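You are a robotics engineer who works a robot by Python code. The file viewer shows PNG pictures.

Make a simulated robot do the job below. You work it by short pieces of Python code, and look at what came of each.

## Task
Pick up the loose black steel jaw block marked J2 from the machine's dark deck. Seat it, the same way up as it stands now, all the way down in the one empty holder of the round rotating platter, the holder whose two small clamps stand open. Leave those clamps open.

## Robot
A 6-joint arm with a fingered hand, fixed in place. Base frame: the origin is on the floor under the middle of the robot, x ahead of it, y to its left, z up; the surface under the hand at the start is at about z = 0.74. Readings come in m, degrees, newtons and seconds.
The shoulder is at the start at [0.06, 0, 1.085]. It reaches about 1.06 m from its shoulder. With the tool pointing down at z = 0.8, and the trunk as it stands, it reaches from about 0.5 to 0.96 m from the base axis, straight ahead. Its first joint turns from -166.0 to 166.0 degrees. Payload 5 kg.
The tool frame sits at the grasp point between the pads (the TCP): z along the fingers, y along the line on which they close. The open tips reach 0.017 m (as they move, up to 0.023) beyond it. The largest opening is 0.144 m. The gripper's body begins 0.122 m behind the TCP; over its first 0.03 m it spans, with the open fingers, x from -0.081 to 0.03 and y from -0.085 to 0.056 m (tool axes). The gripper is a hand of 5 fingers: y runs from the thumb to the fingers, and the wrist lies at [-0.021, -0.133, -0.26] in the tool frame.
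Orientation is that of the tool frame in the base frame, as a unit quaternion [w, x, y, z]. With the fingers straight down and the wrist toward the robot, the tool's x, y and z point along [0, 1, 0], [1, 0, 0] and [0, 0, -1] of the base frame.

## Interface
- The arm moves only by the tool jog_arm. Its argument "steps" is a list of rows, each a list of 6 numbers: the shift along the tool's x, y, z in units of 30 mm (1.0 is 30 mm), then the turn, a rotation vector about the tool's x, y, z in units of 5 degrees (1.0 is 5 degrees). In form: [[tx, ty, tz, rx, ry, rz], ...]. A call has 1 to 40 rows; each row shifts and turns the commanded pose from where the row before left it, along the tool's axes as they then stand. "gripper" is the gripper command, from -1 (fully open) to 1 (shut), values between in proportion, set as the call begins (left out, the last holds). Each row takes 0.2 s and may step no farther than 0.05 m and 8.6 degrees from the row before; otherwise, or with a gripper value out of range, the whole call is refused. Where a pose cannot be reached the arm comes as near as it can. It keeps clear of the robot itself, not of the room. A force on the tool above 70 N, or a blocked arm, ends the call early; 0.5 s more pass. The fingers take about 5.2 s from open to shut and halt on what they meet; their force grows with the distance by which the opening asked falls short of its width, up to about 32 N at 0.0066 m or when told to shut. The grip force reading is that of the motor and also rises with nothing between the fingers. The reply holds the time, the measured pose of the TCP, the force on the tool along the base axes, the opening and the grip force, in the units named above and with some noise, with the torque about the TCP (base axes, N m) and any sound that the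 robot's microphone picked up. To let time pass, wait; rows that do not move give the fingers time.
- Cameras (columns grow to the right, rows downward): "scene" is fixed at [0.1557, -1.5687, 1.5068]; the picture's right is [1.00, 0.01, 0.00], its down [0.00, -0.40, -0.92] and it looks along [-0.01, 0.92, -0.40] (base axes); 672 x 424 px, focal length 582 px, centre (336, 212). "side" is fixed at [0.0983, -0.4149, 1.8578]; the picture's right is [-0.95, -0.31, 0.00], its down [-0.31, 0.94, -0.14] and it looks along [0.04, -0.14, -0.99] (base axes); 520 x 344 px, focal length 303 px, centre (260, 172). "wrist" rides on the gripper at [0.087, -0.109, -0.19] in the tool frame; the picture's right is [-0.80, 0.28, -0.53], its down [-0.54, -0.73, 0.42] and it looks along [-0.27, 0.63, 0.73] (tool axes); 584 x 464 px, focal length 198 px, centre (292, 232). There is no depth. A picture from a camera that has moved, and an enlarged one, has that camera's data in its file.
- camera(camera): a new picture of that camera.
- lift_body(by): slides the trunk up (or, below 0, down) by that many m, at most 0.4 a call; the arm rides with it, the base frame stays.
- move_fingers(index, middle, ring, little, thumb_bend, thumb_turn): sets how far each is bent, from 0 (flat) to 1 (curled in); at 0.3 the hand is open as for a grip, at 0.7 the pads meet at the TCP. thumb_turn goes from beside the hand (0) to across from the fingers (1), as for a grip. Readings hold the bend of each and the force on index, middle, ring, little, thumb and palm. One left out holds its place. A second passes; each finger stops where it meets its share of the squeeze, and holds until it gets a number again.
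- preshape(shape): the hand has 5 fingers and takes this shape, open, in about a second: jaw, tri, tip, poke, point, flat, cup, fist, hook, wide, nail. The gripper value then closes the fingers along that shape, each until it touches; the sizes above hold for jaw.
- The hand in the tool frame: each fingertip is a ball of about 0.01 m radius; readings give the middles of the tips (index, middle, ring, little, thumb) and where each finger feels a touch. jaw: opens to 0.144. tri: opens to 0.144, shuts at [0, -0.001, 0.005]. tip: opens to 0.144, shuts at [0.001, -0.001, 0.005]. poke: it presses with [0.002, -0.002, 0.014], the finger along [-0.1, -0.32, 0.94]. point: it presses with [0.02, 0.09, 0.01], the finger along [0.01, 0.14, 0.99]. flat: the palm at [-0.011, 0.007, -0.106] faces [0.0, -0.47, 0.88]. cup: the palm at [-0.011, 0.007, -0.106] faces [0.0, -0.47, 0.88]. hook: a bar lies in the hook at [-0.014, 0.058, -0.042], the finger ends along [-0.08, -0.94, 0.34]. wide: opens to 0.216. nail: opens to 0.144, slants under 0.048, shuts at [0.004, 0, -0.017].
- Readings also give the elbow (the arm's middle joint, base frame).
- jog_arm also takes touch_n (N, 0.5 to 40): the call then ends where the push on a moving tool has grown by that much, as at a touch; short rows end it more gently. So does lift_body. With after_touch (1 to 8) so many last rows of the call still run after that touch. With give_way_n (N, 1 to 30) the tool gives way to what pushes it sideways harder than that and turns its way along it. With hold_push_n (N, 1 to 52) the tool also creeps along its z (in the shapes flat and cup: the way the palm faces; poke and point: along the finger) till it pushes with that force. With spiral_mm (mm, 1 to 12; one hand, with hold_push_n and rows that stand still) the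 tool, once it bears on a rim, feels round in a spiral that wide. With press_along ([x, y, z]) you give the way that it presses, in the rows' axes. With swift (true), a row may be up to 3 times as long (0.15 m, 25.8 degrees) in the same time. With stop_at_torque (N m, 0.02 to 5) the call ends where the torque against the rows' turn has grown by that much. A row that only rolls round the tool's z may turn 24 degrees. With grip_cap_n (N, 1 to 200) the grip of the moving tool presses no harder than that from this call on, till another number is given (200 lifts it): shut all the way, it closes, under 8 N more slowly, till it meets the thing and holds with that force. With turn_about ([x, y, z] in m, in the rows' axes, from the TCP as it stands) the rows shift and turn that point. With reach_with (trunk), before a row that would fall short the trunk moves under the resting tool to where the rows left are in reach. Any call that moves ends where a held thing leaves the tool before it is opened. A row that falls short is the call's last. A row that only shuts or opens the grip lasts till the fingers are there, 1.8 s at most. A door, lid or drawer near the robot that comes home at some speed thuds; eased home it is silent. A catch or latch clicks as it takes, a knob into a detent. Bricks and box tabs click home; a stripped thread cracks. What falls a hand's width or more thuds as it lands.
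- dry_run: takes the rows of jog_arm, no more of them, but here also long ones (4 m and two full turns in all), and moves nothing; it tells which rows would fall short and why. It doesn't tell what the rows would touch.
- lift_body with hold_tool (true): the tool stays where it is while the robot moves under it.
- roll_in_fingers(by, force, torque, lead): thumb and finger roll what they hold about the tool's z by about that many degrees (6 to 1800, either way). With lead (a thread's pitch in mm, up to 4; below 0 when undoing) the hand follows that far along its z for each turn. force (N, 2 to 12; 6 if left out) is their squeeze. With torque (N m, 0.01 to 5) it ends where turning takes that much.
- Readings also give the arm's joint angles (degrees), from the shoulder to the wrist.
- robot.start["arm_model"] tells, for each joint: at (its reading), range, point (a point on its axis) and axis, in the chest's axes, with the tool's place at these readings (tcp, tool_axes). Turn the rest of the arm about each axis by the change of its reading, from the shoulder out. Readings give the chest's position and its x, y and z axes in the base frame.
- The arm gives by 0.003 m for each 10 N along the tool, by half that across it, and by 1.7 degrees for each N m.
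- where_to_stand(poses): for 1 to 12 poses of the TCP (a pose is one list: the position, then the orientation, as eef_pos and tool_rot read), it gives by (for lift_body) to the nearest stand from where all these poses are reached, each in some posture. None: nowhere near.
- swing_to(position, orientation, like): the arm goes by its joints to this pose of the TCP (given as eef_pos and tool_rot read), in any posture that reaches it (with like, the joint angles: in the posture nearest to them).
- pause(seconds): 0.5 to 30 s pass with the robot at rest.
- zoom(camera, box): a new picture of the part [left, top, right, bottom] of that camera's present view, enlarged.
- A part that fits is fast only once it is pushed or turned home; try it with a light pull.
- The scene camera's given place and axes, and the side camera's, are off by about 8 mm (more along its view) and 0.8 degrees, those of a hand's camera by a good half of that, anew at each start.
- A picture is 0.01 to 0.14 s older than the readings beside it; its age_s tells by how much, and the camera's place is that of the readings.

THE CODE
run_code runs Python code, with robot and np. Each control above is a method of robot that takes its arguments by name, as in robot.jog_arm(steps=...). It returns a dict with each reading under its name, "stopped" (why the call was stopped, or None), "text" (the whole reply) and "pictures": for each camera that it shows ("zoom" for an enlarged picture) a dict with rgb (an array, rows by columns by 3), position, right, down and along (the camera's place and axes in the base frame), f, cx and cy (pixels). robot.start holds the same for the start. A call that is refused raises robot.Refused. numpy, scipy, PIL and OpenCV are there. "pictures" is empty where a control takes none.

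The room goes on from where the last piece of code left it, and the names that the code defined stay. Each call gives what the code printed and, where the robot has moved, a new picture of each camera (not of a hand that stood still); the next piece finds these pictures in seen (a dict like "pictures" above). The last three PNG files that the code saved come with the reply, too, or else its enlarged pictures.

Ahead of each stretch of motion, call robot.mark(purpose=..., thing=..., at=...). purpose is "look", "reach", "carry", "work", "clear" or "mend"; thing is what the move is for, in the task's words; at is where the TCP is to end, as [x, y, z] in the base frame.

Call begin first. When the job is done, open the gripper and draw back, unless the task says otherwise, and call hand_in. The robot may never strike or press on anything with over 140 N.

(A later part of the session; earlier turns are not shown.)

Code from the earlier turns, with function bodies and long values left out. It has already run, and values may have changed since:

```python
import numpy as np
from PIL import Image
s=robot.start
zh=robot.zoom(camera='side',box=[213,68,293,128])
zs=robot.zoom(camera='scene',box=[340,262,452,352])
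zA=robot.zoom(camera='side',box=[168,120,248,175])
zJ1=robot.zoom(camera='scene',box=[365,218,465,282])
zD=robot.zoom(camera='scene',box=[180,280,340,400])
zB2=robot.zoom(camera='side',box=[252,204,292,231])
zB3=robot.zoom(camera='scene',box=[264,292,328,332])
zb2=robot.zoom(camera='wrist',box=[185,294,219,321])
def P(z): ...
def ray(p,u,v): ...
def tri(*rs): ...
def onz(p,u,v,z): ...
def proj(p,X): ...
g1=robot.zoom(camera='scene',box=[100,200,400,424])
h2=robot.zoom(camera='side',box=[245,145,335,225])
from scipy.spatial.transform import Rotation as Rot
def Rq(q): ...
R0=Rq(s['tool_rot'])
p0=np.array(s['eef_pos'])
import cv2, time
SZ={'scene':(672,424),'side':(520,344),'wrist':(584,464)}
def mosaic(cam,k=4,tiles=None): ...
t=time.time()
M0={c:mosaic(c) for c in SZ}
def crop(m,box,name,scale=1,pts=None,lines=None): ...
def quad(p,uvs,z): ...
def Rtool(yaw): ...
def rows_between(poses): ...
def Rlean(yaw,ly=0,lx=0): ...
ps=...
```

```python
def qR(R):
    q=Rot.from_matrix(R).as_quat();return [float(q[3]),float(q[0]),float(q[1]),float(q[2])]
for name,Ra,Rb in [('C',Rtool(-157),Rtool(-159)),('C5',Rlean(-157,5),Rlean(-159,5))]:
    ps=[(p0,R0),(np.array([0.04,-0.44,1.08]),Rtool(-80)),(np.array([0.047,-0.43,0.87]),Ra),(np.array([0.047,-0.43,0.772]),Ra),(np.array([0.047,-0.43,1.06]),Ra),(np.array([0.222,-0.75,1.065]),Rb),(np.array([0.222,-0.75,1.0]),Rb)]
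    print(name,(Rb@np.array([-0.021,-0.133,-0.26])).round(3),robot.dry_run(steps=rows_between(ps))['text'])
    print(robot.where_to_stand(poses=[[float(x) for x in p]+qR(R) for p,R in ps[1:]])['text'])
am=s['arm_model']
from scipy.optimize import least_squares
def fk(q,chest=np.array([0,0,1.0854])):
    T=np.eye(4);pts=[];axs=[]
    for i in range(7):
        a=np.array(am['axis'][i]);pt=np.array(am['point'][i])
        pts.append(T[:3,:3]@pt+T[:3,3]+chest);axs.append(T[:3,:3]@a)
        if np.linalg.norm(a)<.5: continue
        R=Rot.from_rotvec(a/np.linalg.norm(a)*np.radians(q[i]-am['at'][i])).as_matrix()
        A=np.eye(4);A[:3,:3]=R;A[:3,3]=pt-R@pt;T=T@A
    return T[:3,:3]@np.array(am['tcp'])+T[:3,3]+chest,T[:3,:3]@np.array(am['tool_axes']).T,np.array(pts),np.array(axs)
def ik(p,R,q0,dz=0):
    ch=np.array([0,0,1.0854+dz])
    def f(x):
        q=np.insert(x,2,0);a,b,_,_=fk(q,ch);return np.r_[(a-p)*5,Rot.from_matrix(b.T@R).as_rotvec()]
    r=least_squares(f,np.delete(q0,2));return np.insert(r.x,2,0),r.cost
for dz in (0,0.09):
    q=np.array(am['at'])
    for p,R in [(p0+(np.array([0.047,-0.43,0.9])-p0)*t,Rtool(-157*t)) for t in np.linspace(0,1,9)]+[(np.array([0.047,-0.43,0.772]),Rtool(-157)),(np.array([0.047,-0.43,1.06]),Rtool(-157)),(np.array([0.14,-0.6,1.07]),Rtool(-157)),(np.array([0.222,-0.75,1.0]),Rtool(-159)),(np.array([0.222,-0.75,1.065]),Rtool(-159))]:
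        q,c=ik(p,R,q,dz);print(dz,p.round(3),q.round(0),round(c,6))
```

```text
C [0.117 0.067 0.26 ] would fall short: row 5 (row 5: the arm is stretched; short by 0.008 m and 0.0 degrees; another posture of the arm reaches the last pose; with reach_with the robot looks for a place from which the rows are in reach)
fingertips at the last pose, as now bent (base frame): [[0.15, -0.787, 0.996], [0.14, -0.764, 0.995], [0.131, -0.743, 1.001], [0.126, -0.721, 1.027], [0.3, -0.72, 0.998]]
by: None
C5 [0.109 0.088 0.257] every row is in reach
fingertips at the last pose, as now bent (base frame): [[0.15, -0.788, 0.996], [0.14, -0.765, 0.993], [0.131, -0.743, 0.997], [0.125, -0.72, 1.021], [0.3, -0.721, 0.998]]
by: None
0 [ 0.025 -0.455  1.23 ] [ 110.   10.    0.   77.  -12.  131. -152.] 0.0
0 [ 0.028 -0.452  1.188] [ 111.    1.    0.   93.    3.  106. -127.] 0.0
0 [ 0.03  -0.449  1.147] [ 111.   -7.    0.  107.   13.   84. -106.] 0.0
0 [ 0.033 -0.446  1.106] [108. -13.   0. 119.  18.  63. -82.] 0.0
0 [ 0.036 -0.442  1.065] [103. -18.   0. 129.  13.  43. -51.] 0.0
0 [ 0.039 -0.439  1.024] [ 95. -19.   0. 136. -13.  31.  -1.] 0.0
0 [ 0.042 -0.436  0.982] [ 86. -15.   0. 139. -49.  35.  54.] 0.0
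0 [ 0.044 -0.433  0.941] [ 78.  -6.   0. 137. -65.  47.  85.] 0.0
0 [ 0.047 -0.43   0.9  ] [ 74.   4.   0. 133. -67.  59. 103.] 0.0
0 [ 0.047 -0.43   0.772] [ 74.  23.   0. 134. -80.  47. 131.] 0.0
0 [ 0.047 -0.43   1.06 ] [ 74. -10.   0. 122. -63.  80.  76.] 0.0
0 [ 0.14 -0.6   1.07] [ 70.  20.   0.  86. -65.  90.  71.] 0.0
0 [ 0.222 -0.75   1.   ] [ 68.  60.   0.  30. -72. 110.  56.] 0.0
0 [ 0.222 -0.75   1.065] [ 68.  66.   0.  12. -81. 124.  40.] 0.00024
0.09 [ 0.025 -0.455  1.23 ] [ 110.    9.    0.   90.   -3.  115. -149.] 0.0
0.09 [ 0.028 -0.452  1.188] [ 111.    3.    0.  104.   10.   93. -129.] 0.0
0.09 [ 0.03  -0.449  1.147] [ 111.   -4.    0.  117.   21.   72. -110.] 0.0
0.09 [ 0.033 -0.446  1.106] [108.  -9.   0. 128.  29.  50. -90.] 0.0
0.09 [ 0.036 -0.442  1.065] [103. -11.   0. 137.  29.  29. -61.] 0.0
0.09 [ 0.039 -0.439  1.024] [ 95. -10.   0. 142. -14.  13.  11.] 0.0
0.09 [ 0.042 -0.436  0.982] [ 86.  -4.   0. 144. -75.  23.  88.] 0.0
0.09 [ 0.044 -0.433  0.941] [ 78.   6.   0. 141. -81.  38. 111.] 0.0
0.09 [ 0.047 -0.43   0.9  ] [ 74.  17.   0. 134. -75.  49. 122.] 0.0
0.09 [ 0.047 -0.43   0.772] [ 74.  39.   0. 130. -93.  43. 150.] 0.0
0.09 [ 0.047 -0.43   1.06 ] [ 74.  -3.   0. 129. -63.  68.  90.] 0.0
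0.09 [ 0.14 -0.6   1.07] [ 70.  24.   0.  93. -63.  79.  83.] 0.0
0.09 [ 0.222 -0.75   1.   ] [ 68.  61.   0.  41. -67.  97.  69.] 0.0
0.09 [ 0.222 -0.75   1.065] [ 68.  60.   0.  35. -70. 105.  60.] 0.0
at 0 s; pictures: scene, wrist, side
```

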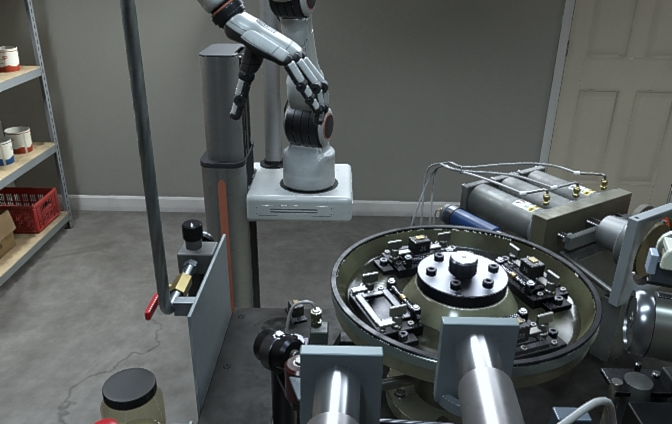

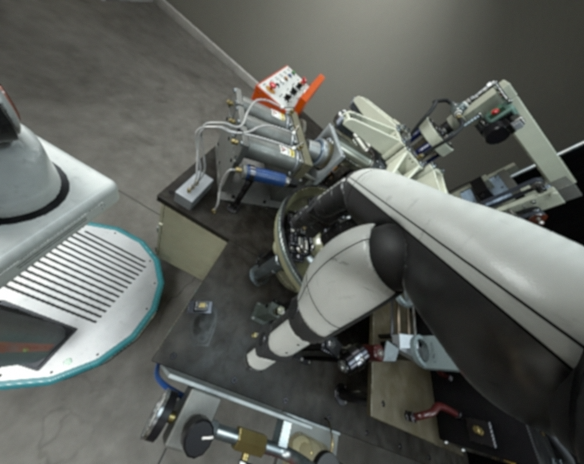

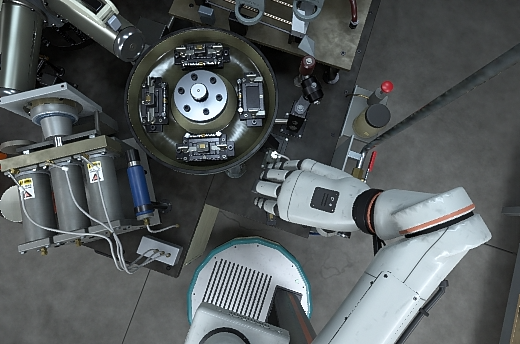

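```python
print(robot.where_to_stand(poses=[[0.222,-0.75,1.065]+qR(Rtool(-159)),[0.222,-0.75,1.0]+qR(Rtool(-159))])['text'])
robot.mark(purpose='reach',thing='jaw block J2',at=[0.047,-0.43,0.87])
r=robot.preshape(shape='tri')
print(r['text'])
k1=robot.zoom(camera='scene',box=[170,0,370,130])
```

```text
by: None
time_s: 0.9
eef_pos: [0.025, -0.4552, 1.2311]
tool_rot: [0.0, 0.707, 0.707, 0.001]
force: [-0.7, -0.8, -0.6]
wrist_torque: [-0.03, 0.03, 0.0]
opening: 0.1421
gripper_force: 0.0
shape: tri
bend: [0.31, 0.3, 0.94, 0.92, 0.31, 0.97]
finger forces: [0.0, 0.0, 0.0, 0.0, 0.0, 0.1]
fingertips: [[0.012, 0.0808, 0.0048], [-0.0137, 0.0822, 0.0061], [-0.0367, -0.0104, -0.0773], [-0.0517, -0.0132, -0.0787], [-0.0008, -0.0831, 0.0029]]
joint angles: [109.4, 9.5, 0.0, 77.1, -12.0, 131.5, -151.6]
elbow: [0.0276, -0.0917, 1.4278]
trunk travel left (down, up): [-0.494, 0.096]
chest position: [-0.0003, -0.0002, 1.0854]
chest axes: [[1.0, 0.0, 0.0008], [0.0, 1.0, 0.0009], [-0.0008, -0.0009, 1.0]]
at 1 s; pictures: scene, wrist, side, 083_zoom.png
```

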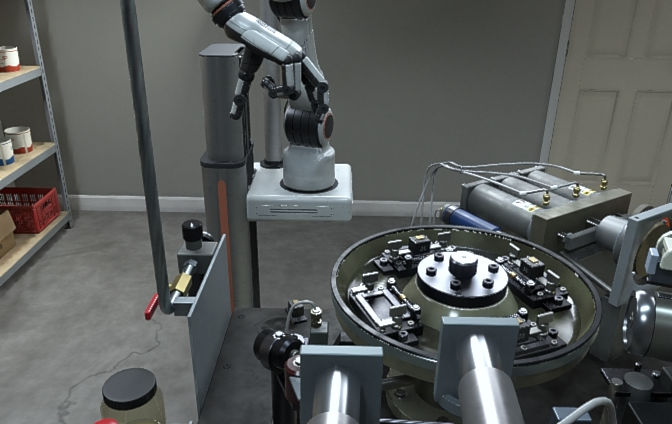

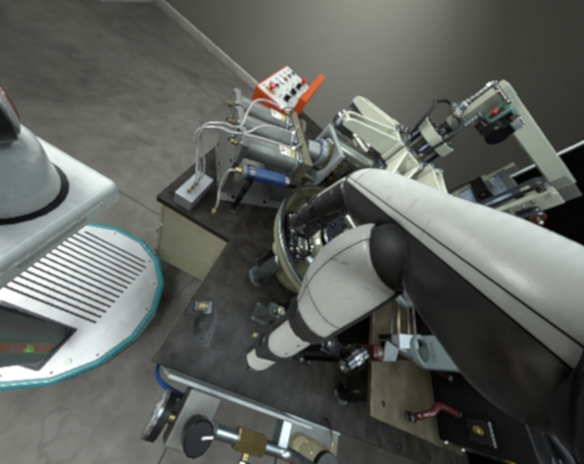

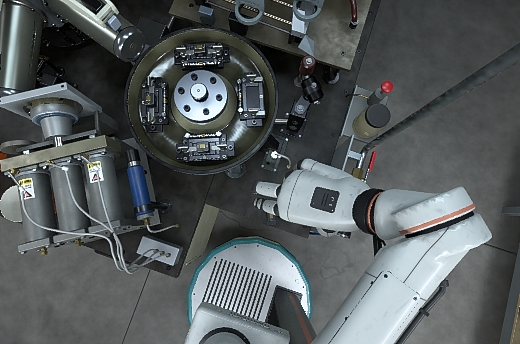

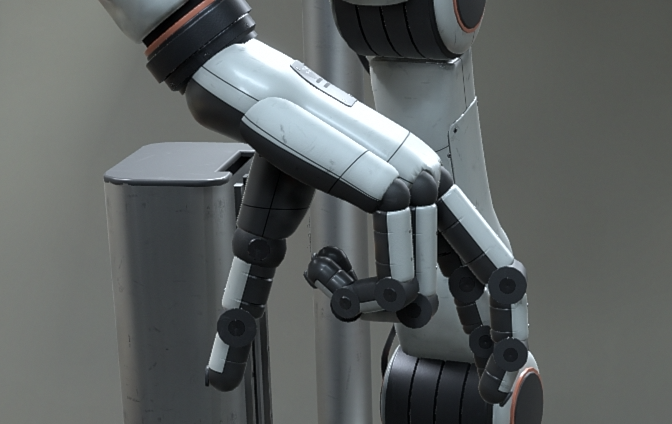

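```python
for z in (1.0,1.02,1.04,1.065):
    print(z,[robot.where_to_stand(poses=[[0.222,-0.75,z]+qR(Rlean(-159,l))])['text'] for l in (0,3,5,8)])
def ease(t): return t*t*(3-2*t)
def trap(t,a=0.2):
    t=np.clip(t,0,1);v=1/(1-a)
    return np.where(t<a,v*t*t/(2*a),np.where(t>1-a,1-v*(1-t)**2/(2*a),v*(t-a/2)))
pre=np.array([0.047,-0.43,0.87])
N=30
path=[(p0+(pre-p0)*float(ease((i/N)**1.35)),Rtool(-157*float(trap(i/(N-3))))) for i in range(N+1)]
rows=rows_between(path)
print(np.abs(rows).max(0))
q=np.array(am['at'])
for p,R in path[::2]:
    q,c=ik(p,R,q);print(p.round(3),q.round(0),(p+R@np.array([0.087,-0.109,-0.19])).round(3))
print(robot.dry_run(steps=rows)['text'])
```

```text
1.0 ['by: None', 'by: None', 'by: None', 'by: 0.0']
1.02 ['by: None', 'by: None', 'by: None', 'by: 0.0']
1.04 ['by: None', 'by: None', 'by: None', 'by: None']
1.065 ['by: None', 'by: None', 'by: None', 'by: None']
[0.042324   0.06240885 0.68557811 0.         0.         1.4537037 ]
[ 0.025 -0.455  1.23 ] [ 110.   10.    0.   77.  -12.  131. -152.] [-0.084 -0.368  1.42 ]
[ 0.025 -0.455  1.229] [ 110.    9.    0.   78.  -10.  129. -148.] [-0.08  -0.363  1.419]
[ 0.025 -0.454  1.225] [ 111.    6.    0.   83.   -4.  120. -138.] [-0.066 -0.349  1.415]
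[ 0.026 -0.454  1.217] [ 112.    0.    0.   90.    3.  107. -122.] [-0.038 -0.33   1.407]
[ 0.027 -0.453  1.202] [ 111.   -6.    0.   98.    8.   93. -105.] [-0.004 -0.317  1.392]
[ 0.028 -0.452  1.182] [110. -11.   0. 106.  11.  79. -88.] [ 0.032 -0.312  1.372]
[ 0.029 -0.45   1.156] [107. -16.   0. 114.  10.  64. -67.] [ 0.068 -0.316  1.346]
[ 0.031 -0.448  1.125] [102. -20.   0. 122.   4.  51. -42.] [ 0.103 -0.328  1.315]
[ 0.034 -0.445  1.088] [ 96. -21.   0. 128. -11.  42. -10.] [ 0.133 -0.347  1.278]
[ 0.036 -0.442  1.049] [ 89. -20.   0. 132. -34.  40.  27.] [ 0.157 -0.372  1.239]
[ 0.039 -0.44   1.008] [ 83. -15.   0. 135. -52.  45.  58.] [ 0.173 -0.402  1.198]
[ 0.041 -0.437  0.967] [ 78.  -8.   0. 135. -62.  53.  81.] [ 0.18  -0.434  1.157]
[ 0.043 -0.434  0.93 ] [ 76.  -1.   0. 133. -66.  57.  95.] [ 0.181 -0.457  1.12 ]
[ 0.045 -0.432  0.899] [ 75.   5.   0. 133. -67.  58. 103.] [ 0.18  -0.468  1.089]
[ 0.047 -0.431  0.878] [ 74.   7.   0. 133. -68.  56. 108.] [ 0.181 -0.468  1.068]
[ 0.047 -0.43   0.87 ] [ 74.   8.   0. 134. -69.  55. 109.] [ 0.181 -0.467  1.06 ]
every row is in reach
fingertips at the last pose, as now bent (base frame): [[-0.022, -0.472, 0.866], [-0.033, -0.45, 0.865], [0.044, -0.391, 0.947], [0.04, -0.377, 0.95], [0.124, -0.397, 0.868]]
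at 1 s; pictures: scene, wrist, side
```

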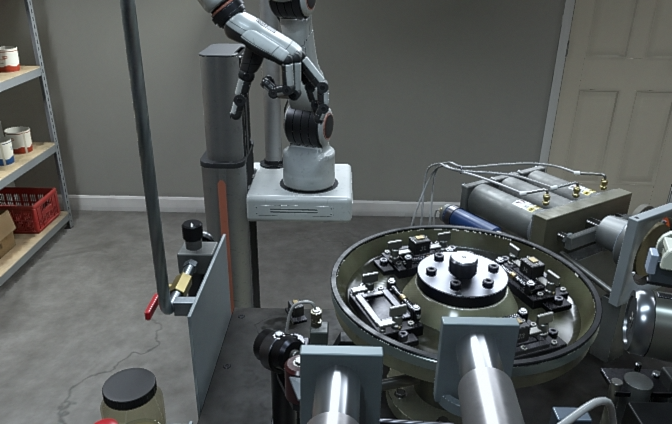

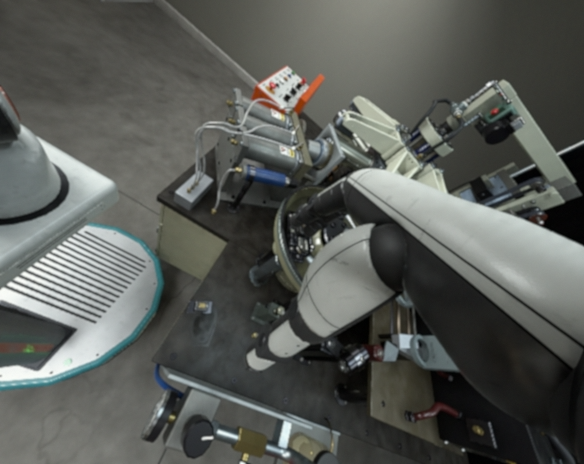

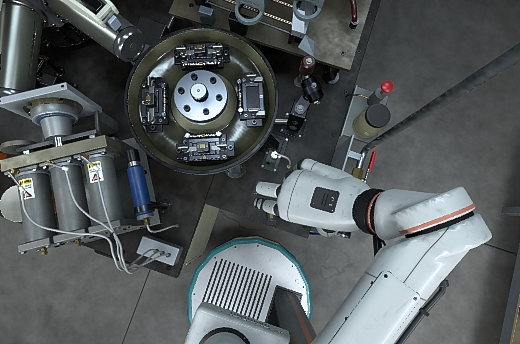

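```python
robot.mark(purpose='reach',thing='jaw block J2',at=[0.047,-0.43,0.87])
r=robot.jog_arm(steps=rows,gripper=0.25)
cmd=path[-1]
print(r['text'])
r1=r
```

```text
time_s: 7.9
eef_pos: [0.0467, -0.4296, 0.8709]
tool_rot: [0.0, 0.834, -0.552, -0.001]
force: [-0.8, 0.6, -0.4]
wrist_torque: [-0.01, -0.01, -0.02]
opening: 0.0554
gripper_force: 0.0
shape: tri
bend: [0.55, 0.55, 0.95, 0.96, 0.54, 1.0]
finger forces: [0.2, 0.0, 0.0, 0.1, 0.0, 0.2]
fingertips: [[0.0124, 0.037, 0.0056], [-0.0128, 0.0365, 0.004], [-0.0354, -0.0104, -0.0787], [-0.0512, -0.0122, -0.0877], [-0.0006, -0.0383, 0.0041]]
joint angles: [74.0, 7.9, 0.0, 134.0, -68.8, 55.7, 109.4]
elbow: [0.0846, -0.0852, 1.4292]
joints allow a turn about the tool's z of: [150.0, -60.0]
trunk travel left (down, up): [-0.494, 0.096]
chest position: [0.0002, -0.0, 1.0854]
chest axes: [[1.0, 0.0, 0.0003], [0.0, 1.0, 0.0006], [-0.0003, -0.0006, 1.0]]
at 8 s; pictures: scene, wrist, side
```

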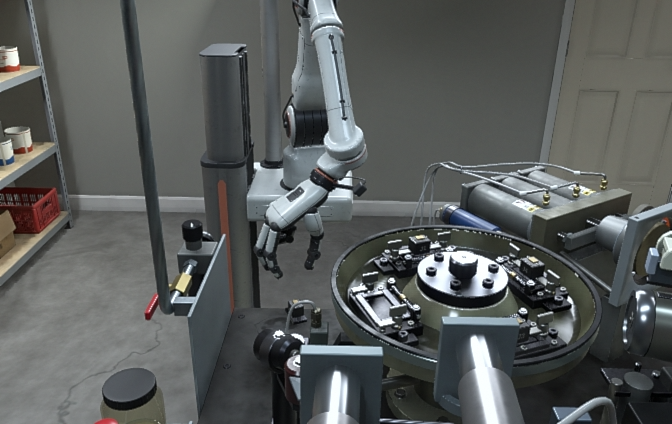

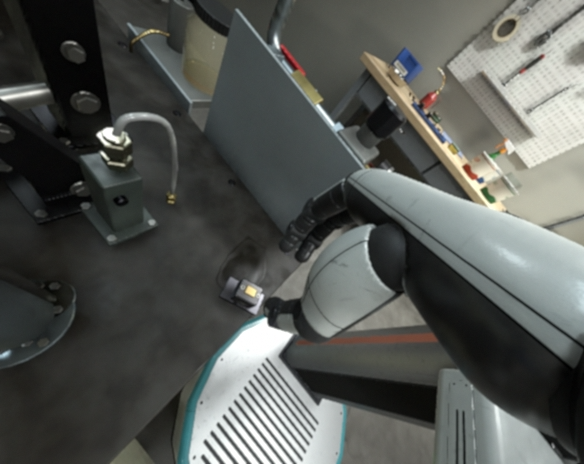

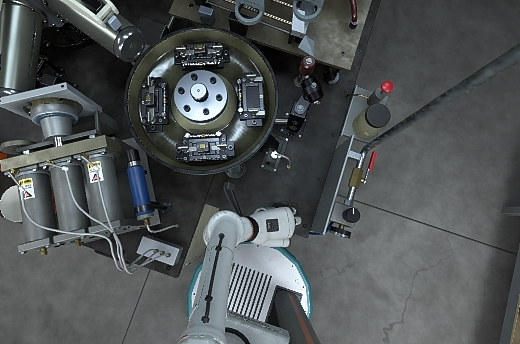

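```python
M1={c:mosaic(c) for c in SZ}
print({a:b for a,b in M1['wrist'].items() if a!='rgb'})
w1=robot.zoom(camera='wrist',box=[210,266,278,320])
sc1=robot.zoom(camera='scene',box=[225,235,365,325])
sd1=robot.zoom(camera='side',box=[235,195,319,251])
Image.fromarray(P(w1)['rgb']).save('a.png');Image.fromarray(P(sc1)['rgb']).save('b.png');Image.fromarray(P(sd1)['rgb']).save('c.png')
```

```text
{'f': np.float64(792.5), 'cx': np.float64(1168.0), 'cy': np.float64(928.0), 'position': array([ 0.1815, -0.4678,  1.0613]), 'right': array([-0.5711,  0.6237,  0.5337]), 'down': array([ 0.4575,  0.7816, -0.424 ]), 'along': array([-0.6816,  0.002 , -0.7317]), 'spread': (array([0., 0., 0.]), np.float64(0.0))}
at 8 s; pictures: a.png, b.png, c.png
```

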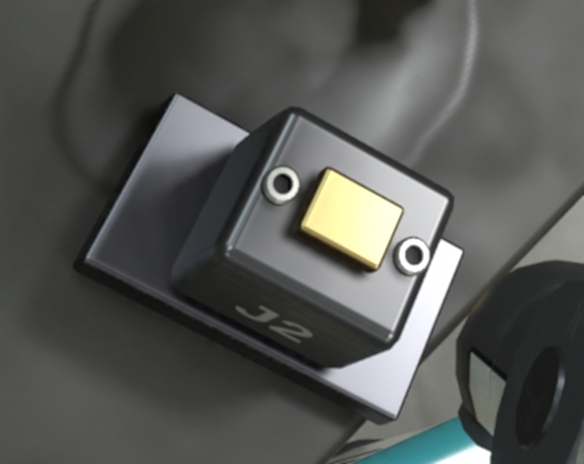

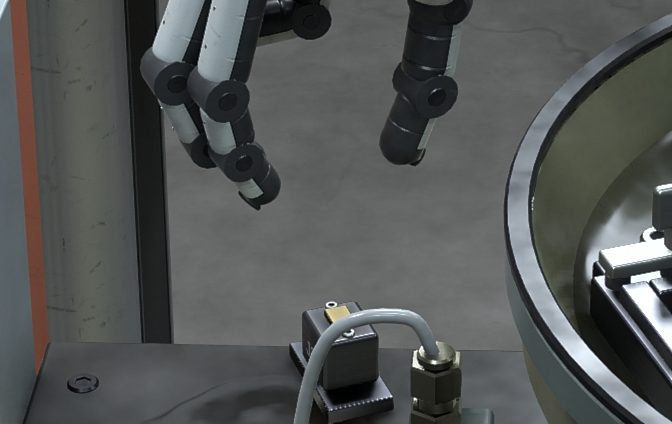

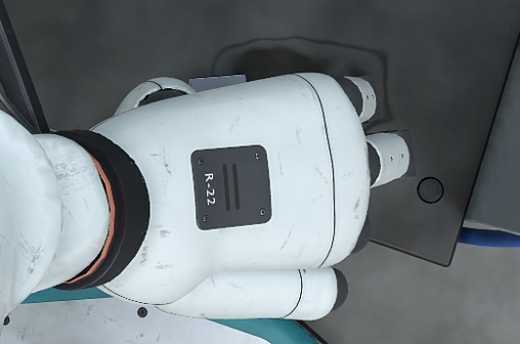

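```python
crop(M1['wrist'],[0,0,1200,1000],'a.png',1)
crop(M1['side'],[880,380,1480,1000],'b.png',2)
crop(M0['wrist'],[580,1000,1380,1760],'c.png',1.5)
```

```text
at 8 s; pictures: a.png, b.png, c.png
```

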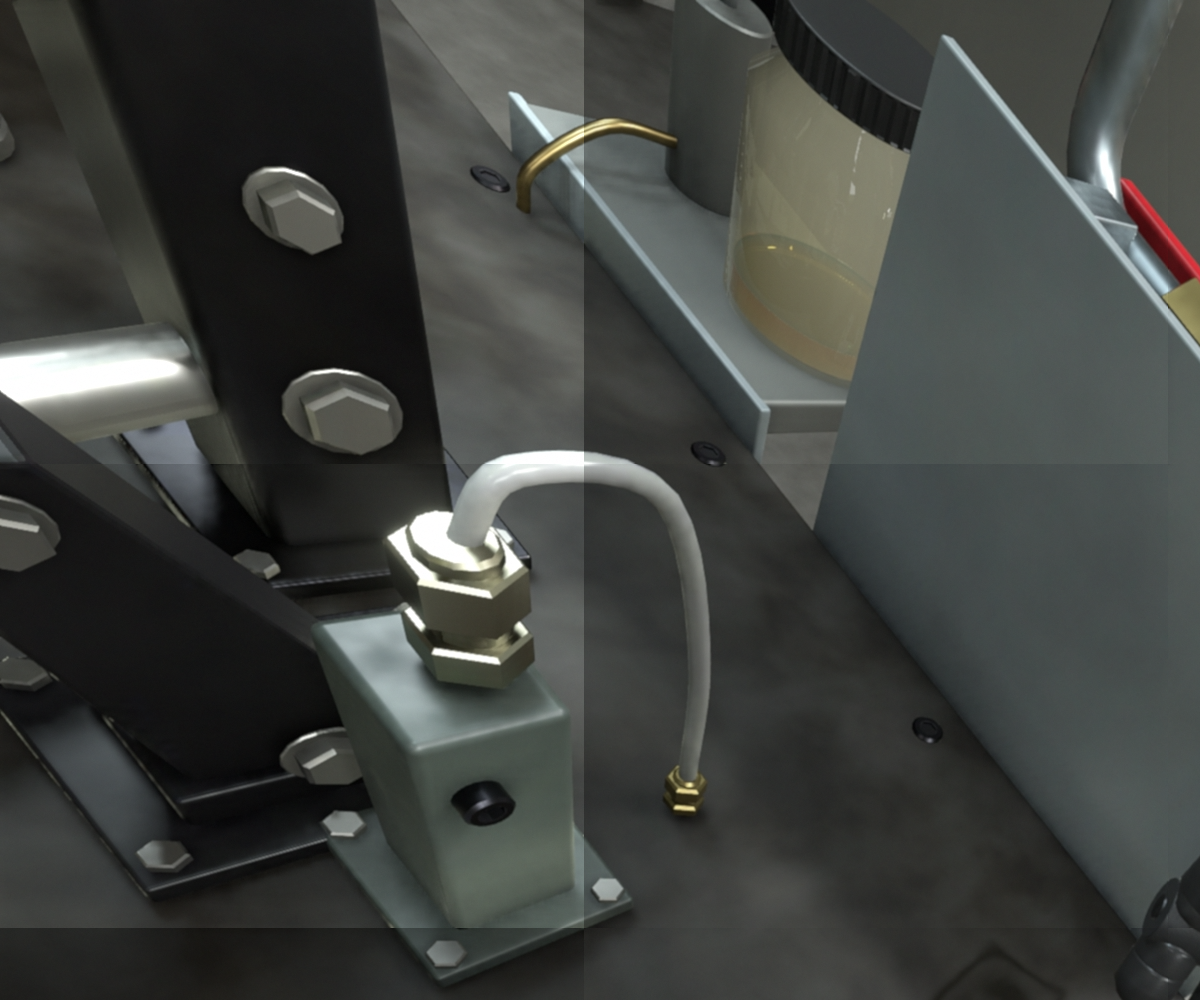

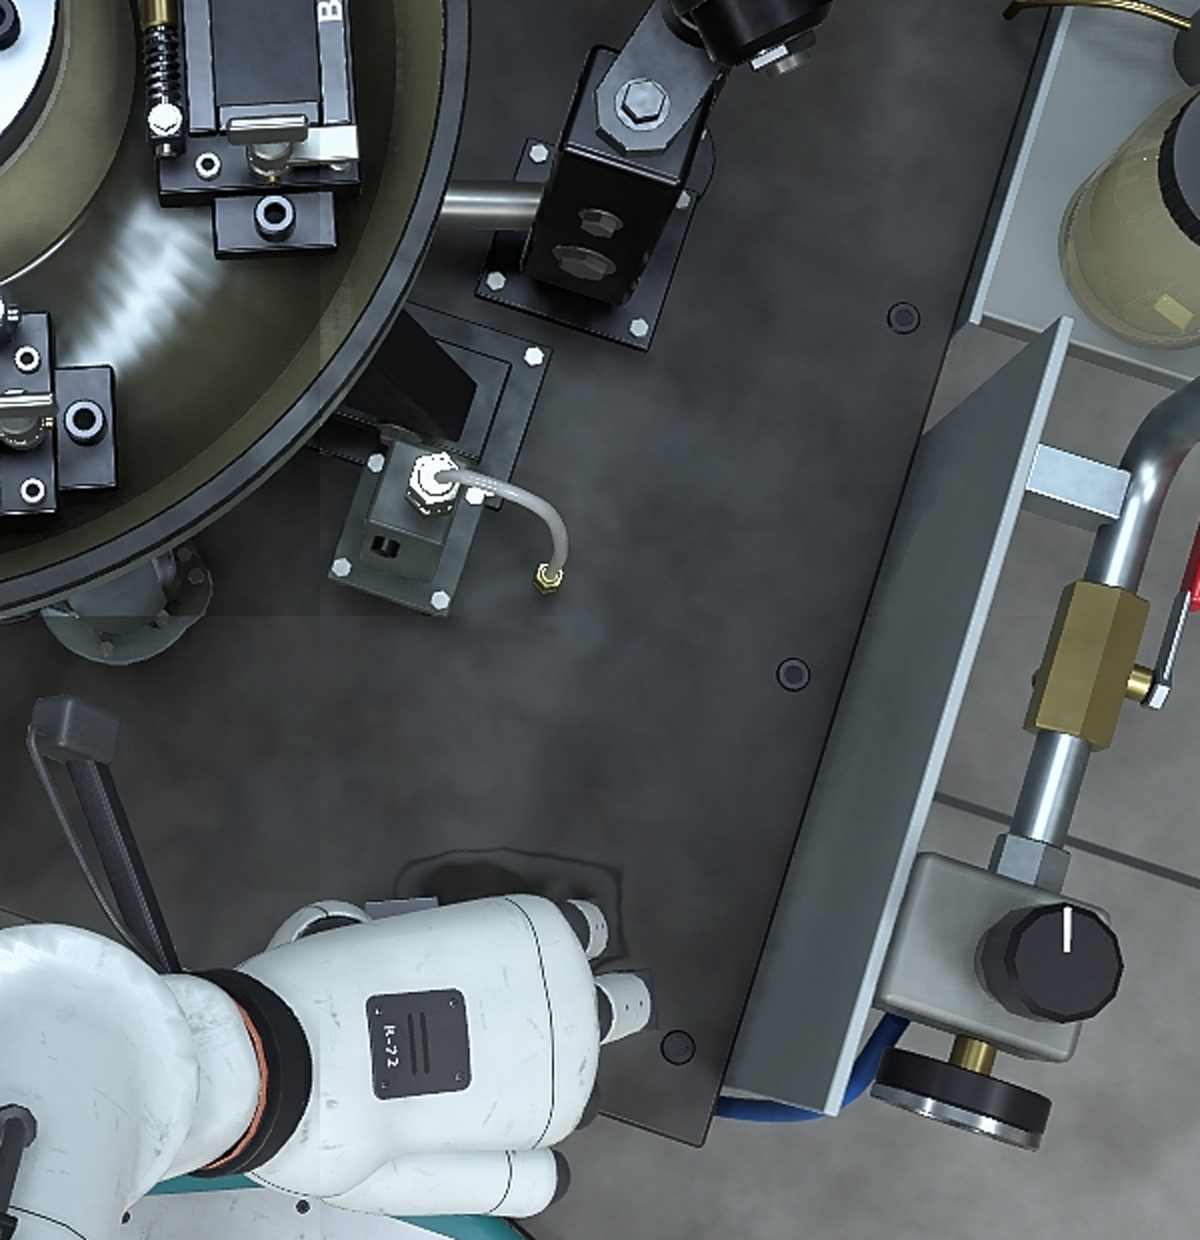

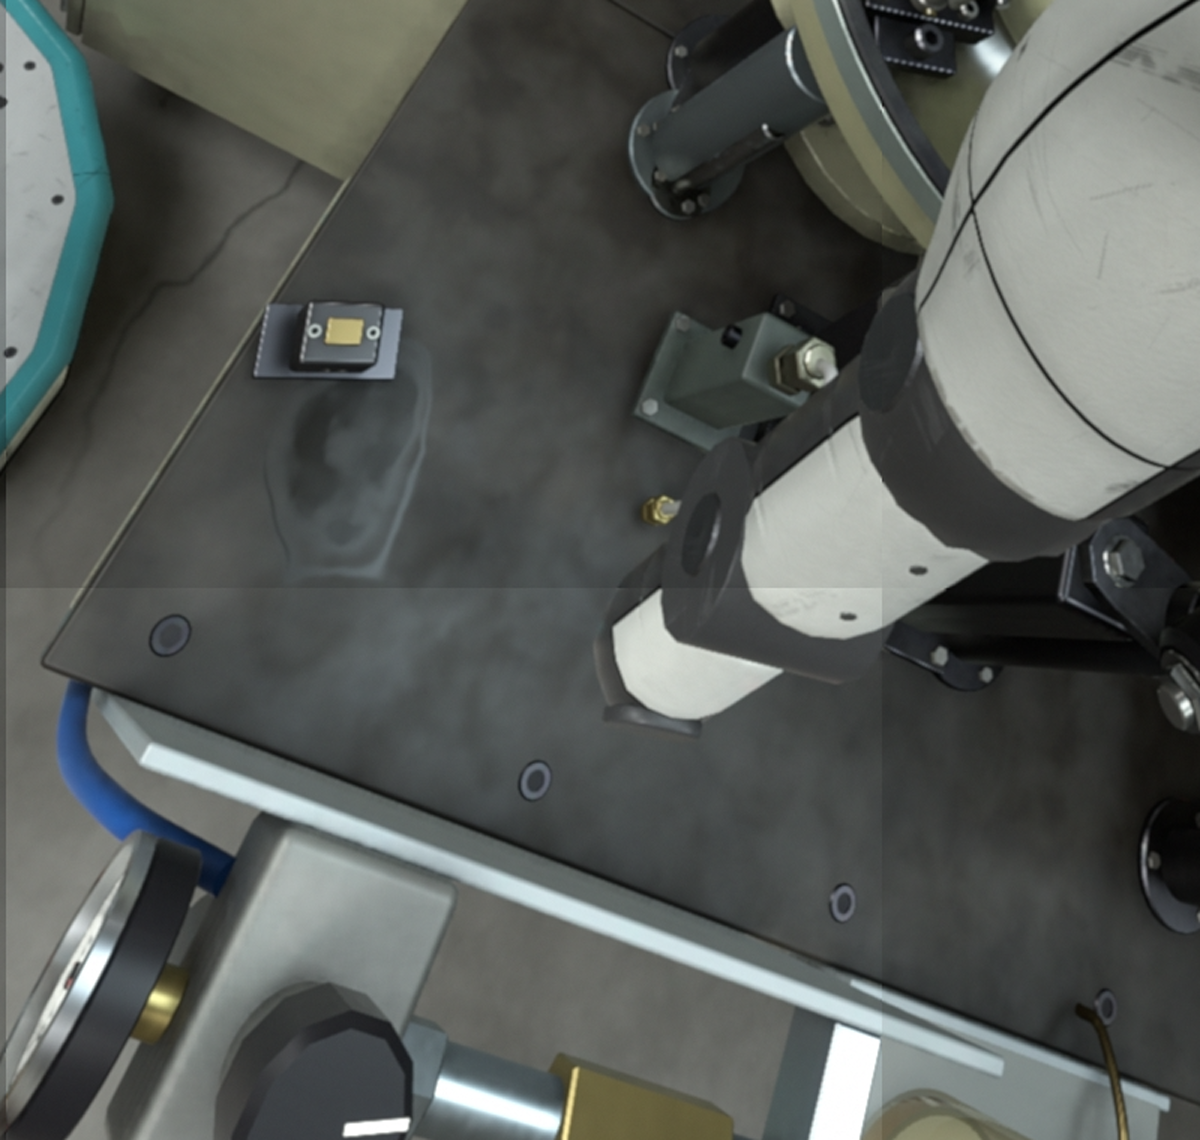

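```python
R1=cmd[1];p1=np.array(r1['eef_pos'])
sc2=robot.zoom(camera='scene',box=[248,232,328,282])
w2=robot.zoom(camera='wrist',box=[230,205,380,335])
for z,n in((sc2,'a.png'),(w2,'b.png')):
    m=P(z);pts=[proj(m,p1+R1@np.array(t)) for t in r1['fingertips']];print(np.round(pts,1),m['f'])
    crop(m,[0,0,m['rgb'].shape[1],m['rgb'].shape[0]],n,2,pts=pts)
crop(M1['scene'],[1000,640,1500,960],'c.png',2.5)
```

```text
[[244.5 380.7]
 [217.8 331.1]
 [349.1 -13.4]
 [335.8 -68.1]
 [498.7 299.5]] 4892.7
[[236.6 145.5]
 [293.3 180.6]
 [511.7 265.5]
 [586.1 293.5]
 [200.8 361.2]] 707.2
at 8 s; pictures: a.png, b.png, c.png
```

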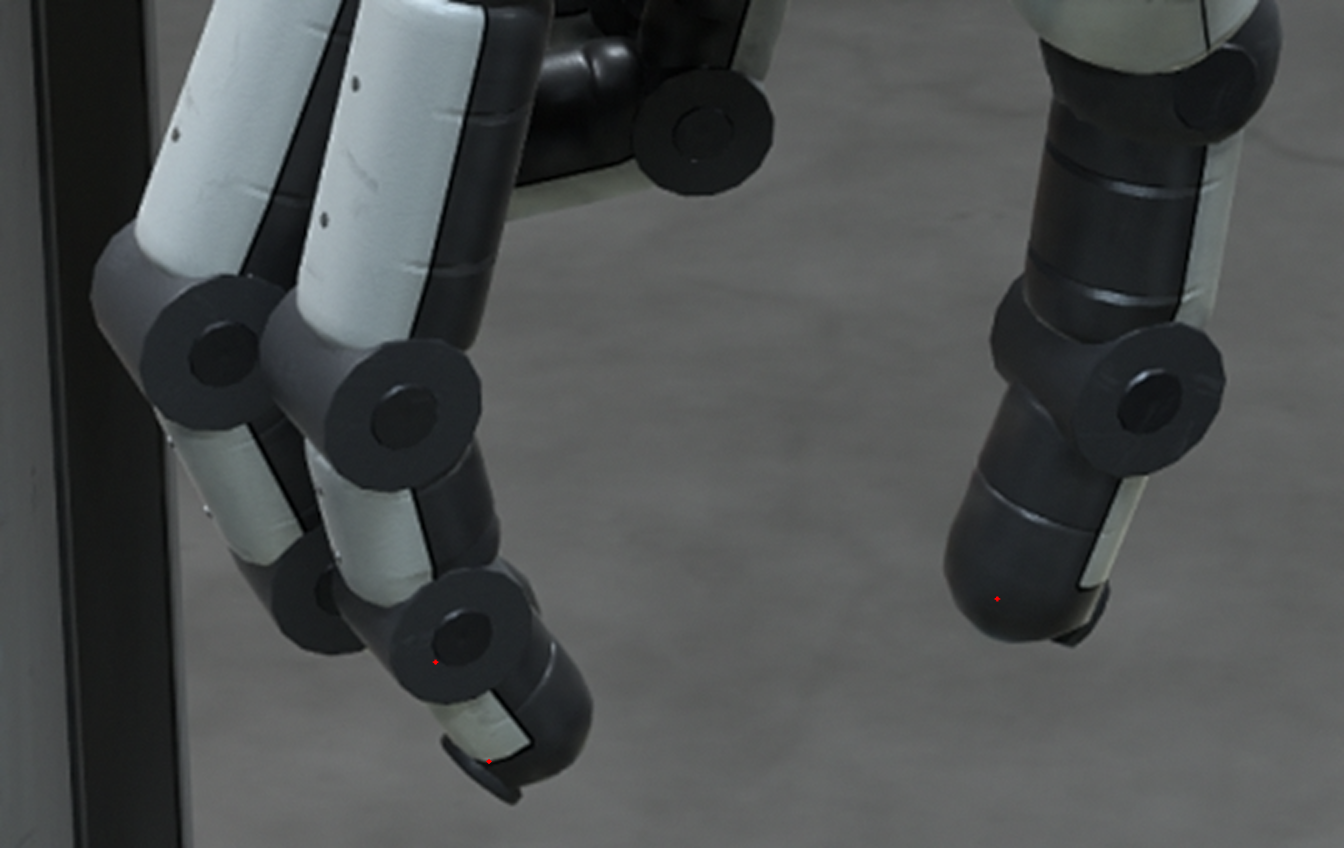

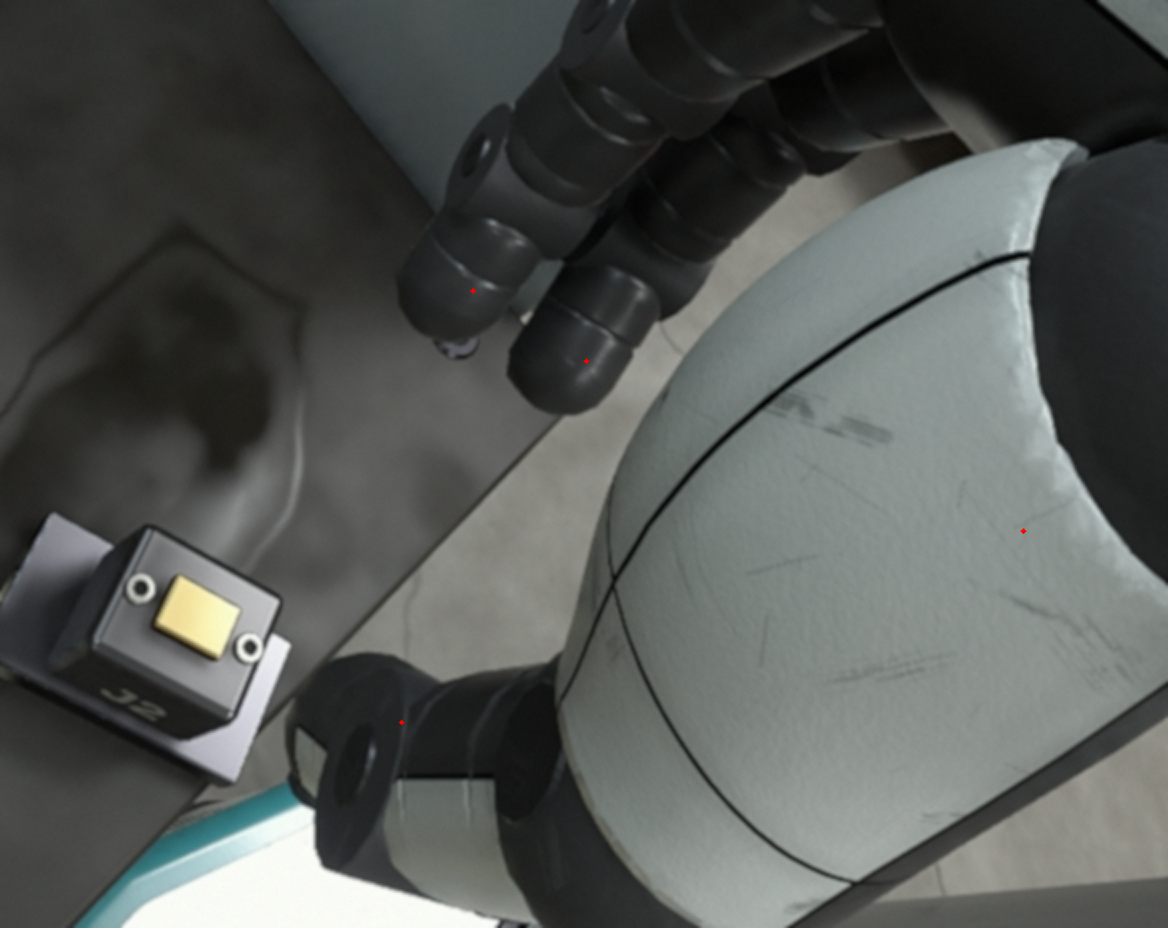

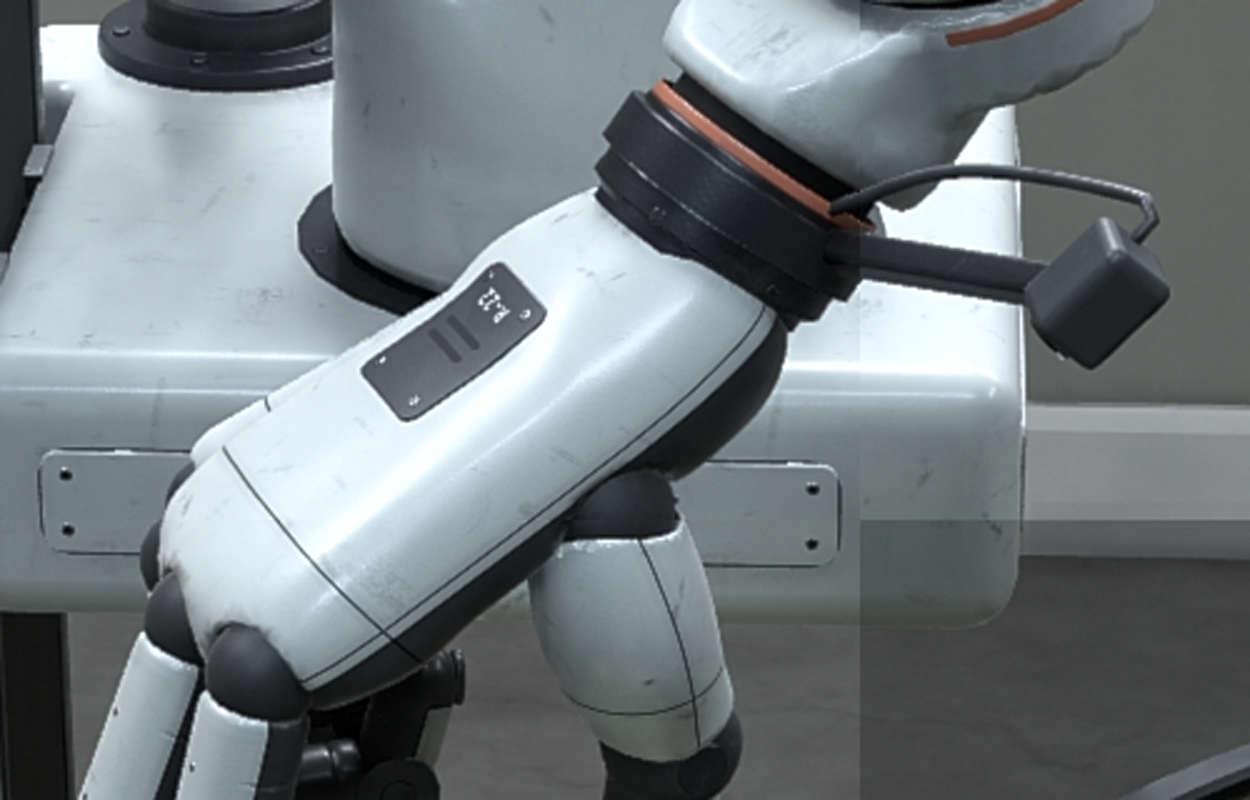

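```python
def Rc(p): p=P(p);return np.c_[p['right'],p['down'],p['along']]
def orth(R): return Rot.from_matrix(R).as_matrix()
HP={0:(np.array([0.025,-0.455,1.2302]),Rtool(0)),1:(np.array([0.0468,-0.4298,0.8707]),Rtool(-157))}
Rm=orth((HP[0][1].T@Rc(M0['wrist'])+HP[1][1].T@Rc(M1['wrist']))/2);tm=np.array([0.087,-0.109,-0.19])
OBS=[]  # name, cam, pose idx, normalized xy, sigma
def ob(name,cam,k,p,u,v,sig=1.5,box=(0,0),sc_=1):
    p=P(p);u=u/sc_+box[0];v=v/sc_+box[1]
    OBS.append((name,cam,k,np.array([(u-p['cx'])/p['f'],(v-p['cy'])/p['f']]),max(sig/sc_/p['f'],0.0003)))
def many(cam,k,p,d,**kw):
    for n,uv in d.items(): ob(n,cam,k,p,*uv,**kw)
many('side',0,zB2,dict(bsN=(254,202),brass=(250,155),pMP=(313,263),pPP=(197,271)))
many('scene',0,zB3,dict(bsN=(315,82),bsF=(354,145),pMP=(222,170),pMM=(310,318),pPM=(453,289)))
many('wrist',0,zb2,dict(bsN=(219,194),bsF=(375,199),brass=(300,195),pMP=(59,316),pPP=(94,123),pMM=(430,321),pPM=(454,138)),sig=2.5)
many('wrist',1,w1,dict(bsN=(413,255),bsF=(282,184),brass=(355,215),pMP=(464,252),pPP=(397,419),pMM=(177,94),pPM=(84,262)),sig=2)
many('wrist',1,M1['wrist'],dict(d4=(490,178),d3=(709,452),d2=(928,729),gF=(947,37),sb1=(446,952),sb2=(608,887),sb3=(344,822)))
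many('wrist',1,w2,dict(d1=(457,341)),sig=5,sc_=2)
many('side',1,M1['side'],dict(d3=(904,317),d2=(793,674),d1=(678,1047),gF=(1067,318),gN=(832,1114),sb1=(341,566),sb2=(440,600),sb3=(375,462),post=(643,100),dc=(703,1146),pb=(684,200)),box=(880,380),sc_=2,sig=2)
many('wrist',0,M0['wrist'],dict(d1=(170,635),d2=(535,779),d3=(843,902),d4=(1105,1006),gN=(146,755),gF=(1002,1067),sb1=(683,321),sb2=(650,406),post=(1125,562),dc=(42,663),pb=(941,655)),box=(580,1000),sc_=1.5,sig=2)
many('scene',0,zD,dict(d1=(270,128),d2=(219,303),gF=(86,130)))
many('scene',0,g1,dict(gN=(288,66)))
many('side',0,zh,dict(hb1=(181,75),hb2=(188,241),hs1=(208,68),hs2=(220,273),hB1=(251,29),fb1=(66,168),fb2=(30,68)))
many('scene',0,zs,dict(hb1=(430,209),hb2=(315,83),hs1=(405,286),hs2=(264,121),hB1=(369,336),fb1=(502,32),fb2=(617,96)))
many('side',0,zA,dict(j1=(254,162),j2=(197,165),as1=(356,124),as2=(361,227),as3=(119,240),aB=(401,172)))
many('scene',0,zJ1,dict(j1=(330,138),j2=(408,125),as1=(226,298),as2=(151,220),as3=(481,162),aB=(127,275)))
many('wrist',0,M0['wrist'],dict(aB=(930,37),as1=(968,8)),box=(580,1000),sc_=1.5,sig=2.5)
# hand-fixed: plate screws  (W=wrist side,F=finger side; I=index side, L=little side)
many('side',0,h2,{'@FL':(380,192),'@WL':(459,211),'@FI':(359,257),'@WI':(439,278)})
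many('side',1,sd1,{'@FI':(258,156),'@WI':(200,161),'@FL':(262,212),'@WL':(206,219)})
many('scene',1,M1['scene'],{'@FI':(414,401),'@WI':(526,315),'@FL':(381,360),'@WL':(492,275)},box=(1000,640),sc_=2.5,sig=2.5)
KN={'#i1':np.array([0.0122,0.037,0.0056]),'#m1':np.array([-0.013,0.0365,0.004]),'#t1':np.array([-0.0006,-0.0383,0.0041]),'#t0':np.array([-0.0006,-0.0831,0.003]),'#m0':np.array([-0.0135,0.0822,0.0061])}
many('scene',1,sc2,{'#i1':(516,712),'#t1':(1022,563)},sc_=2,sig=7)
many('wrist',1,w2,{'#i1':(455,286),'#m1':(566,359)},sc_=2,sig=5)
many('scene',0,k1,{'#t0':(225,374),'#m0':(496,387)},sig=2)
def camposes(x):
    C={}
    for i,(c,m) in enumerate((('scene',M0['scene']),('side',M0['side']))):
        C[c]=(m['position']+x[6*i:6*i+3],Rot.from_rotvec(x[6*i+3:6*i+6]).as_matrix()@orth(Rc(m)))
    C['mount']=(tm+x[12:15],Rot.from_rotvec(x[15:18]).as_matrix()@Rm)
    for j,k in enumerate(sorted(HP)):
        e=x[18+6*j:24+6*j];p,R=HP[k][0]+e[:3],Rot.from_rotvec(e[3:]).as_matrix()@HP[k][1]
        C['hand',k]=(p,R);C['wrist',k]=(p+R@C['mount'][0],R@C['mount'][1])
    return C
def BA(verbose=True):
    n0=18+6*len(HP)
    sig0=np.r_[[0.008]*3,[0.012]*3,[0.008]*3,[0.012]*3,[0.004]*3,[0.007]*3,([0.0006]*3+[0.002]*3)*len(HP)]
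    names=sorted({o[0] for o in OBS if o[0][0]!='#'});C=camposes(np.zeros(n0));X0=[]
    for n in names:
        rs=[]
        for o in OBS:
            if o[0]!=n: continue
            t,R=C[o[1]] if o[1]!='wrist' else C['wrist',o[2]];d=R@np.r_[o[3],1];d/=np.linalg.norm(d)
            if n[0]=='@': p,Rh=C['hand',o[2]];t=Rh.T@(t-p);d=Rh.T@d
            rs.append((t,d))
        X0.append(tri(*rs)[0])
    def f(x):
        C=camposes(x);X=dict(zip(names,x[n0:].reshape(-1,3)));X.update(KN);res=[]
        for n,c,k,uv,sg in OBS:
            Y=X[n]
            if n[0] in '@#': p,Rh=C['hand',k];Y=p+Rh@Y
            t,R=C[c] if c!='wrist' else C['wrist',k];d=R.T@(Y-t);res.append((d[:2]/d[2]-uv)/sg)
        return np.r_[np.concatenate(res),x[:n0]/sig0]
    r=least_squares(f,np.r_[np.zeros(n0),np.ravel(X0)],loss='soft_l1',f_scale=2,x_scale=0.01)
    res=r.fun[:2*len(OBS)].reshape(-1,2);cov=np.linalg.inv(r.jac.T@r.jac);sd_=np.sqrt(np.diag(cov))
    X=dict(zip(names,r.x[n0:].reshape(-1,3)))
    print('rms',np.sqrt((res**2).mean()),[(o[:3],e.round(1)) for o,e in zip(OBS,res) if np.abs(e).max()>2])
    print((r.x[:n0].reshape(-1,6)*[1000,1000,1000,57.3,57.3,57.3]).round(2))
    if verbose:
        for n,e in zip(names,sd_[n0:].reshape(-1,3)): print(n,X[n].round(4),(e*1000).round(1))
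    return camposes(r.x),X
np.set_printoptions(suppress=True,linewidth=160)
C,X=BA()
```

```text
rms 0.29588515260711473 []
[[ -5.14 -14.87  15.4   -0.45  -0.79   0.28]
 [  0.28  -2.66  -2.71  -0.15   0.47   0.27]
 [ -5.65   3.73   4.2   -0.19   0.11  -0.14]
 [  0.05  -0.06  -0.14   0.02  -0.01  -0.02]
 [ -0.03   0.13   0.1   -0.01   0.02   0.03]]
@FI [-0.0059 -0.0015 -0.161 ] [0.7 0.6 0.9]
@FL [-0.0303 -0.0019 -0.1611] [0.7 0.6 0.9]
@WI [-0.006  -0.0272 -0.1773] [0.7 0.6 0.9]
@WL [-0.0302 -0.0273 -0.1776] [0.7 0.7 0.9]
aB [ 0.2377 -0.5838  0.9774] [1.  1.3 1.2]
as1 [ 0.2654 -0.5988  0.9785] [1.1 1.4 1.2]
as2 [ 0.2466 -0.5525  0.9792] [1.  1.3 1.2]
as3 [ 0.352  -0.5106  0.9796] [1.1 1.7 1.2]
brass [ 0.0523 -0.4335  0.7803] [0.7 0.7 1.3]
bsF [ 0.0576 -0.4456  0.7774] [0.7 0.7 1.2]
bsN [ 0.0473 -0.4215  0.7778] [0.7 0.7 1.2]
d1 [-0.0756 -0.4387  0.7403] [0.9 1.  1.6]
d2 [-0.076  -0.6189  0.7411] [1.2 1.  1.4]
d3 [-0.0769 -0.7992  0.741 ] [1.9 1.7 2.2]
d4 [-0.0775 -0.9794  0.74  ] [2.7 3.  2.7]
dc [-0.0991 -0.4003  0.7419] [1.1 1.1 7.2]
fb1 [ 0.31   -0.7035  1.026 ] [1.5 1.7 1.5]
fb2 [ 0.3446 -0.7476  1.0261] [1.7 1.9 1.6]
gF [-0.1043 -0.7483  0.949 ] [1.5 1.3 1.1]
gN [-0.1041 -0.43    0.9485] [0.8 0.9 1.9]
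hB1 [ 0.2534 -0.8253  0.9782] [1.9 1.9 1.6]
hb1 [ 0.2771 -0.7799  0.9988] [1.7 1.8 1.6]
hb2 [ 0.2439 -0.6958  0.9986] [1.4 1.5 1.4]
hs1 [ 0.2683 -0.7968  0.9786] [1.8 1.8 1.6]
hs2 [ 0.2259 -0.691   0.9788] [1.4 1.5 1.4]
j1 [ 0.2974 -0.5605  1.0118] [1.1 1.5 1.2]
j2 [ 0.3216 -0.5509  1.0119] [1.1 1.5 1.2]
pMM [ 0.0495 -0.4688  0.7476] [0.7 0.7 1.2]
pMP [ 0.0248 -0.4107  0.7471] [0.7 0.7 1.2]
pPM [ 0.0799 -0.4559  0.747 ] [0.7 0.7 1.2]
pPP [ 0.0551 -0.398   0.7474] [0.7 0.7 1.5]
pb [ 0.0404 -0.8154  0.7557] [1.9 2.6 4.8]
post [ 0.0769 -0.7864  0.9316] [1.7 2.  3. ]
sb1 [ 0.1385 -0.5982  0.7529] [1.  1.3 2.6]
sb2 [ 0.0904 -0.5984  0.7527] [1.1 1.1 2.2]
sb3 [ 0.1383 -0.6501  0.7526] [1.2 1.8 3.1]
at 8 s; pictures: none, as the robot has not moved
```

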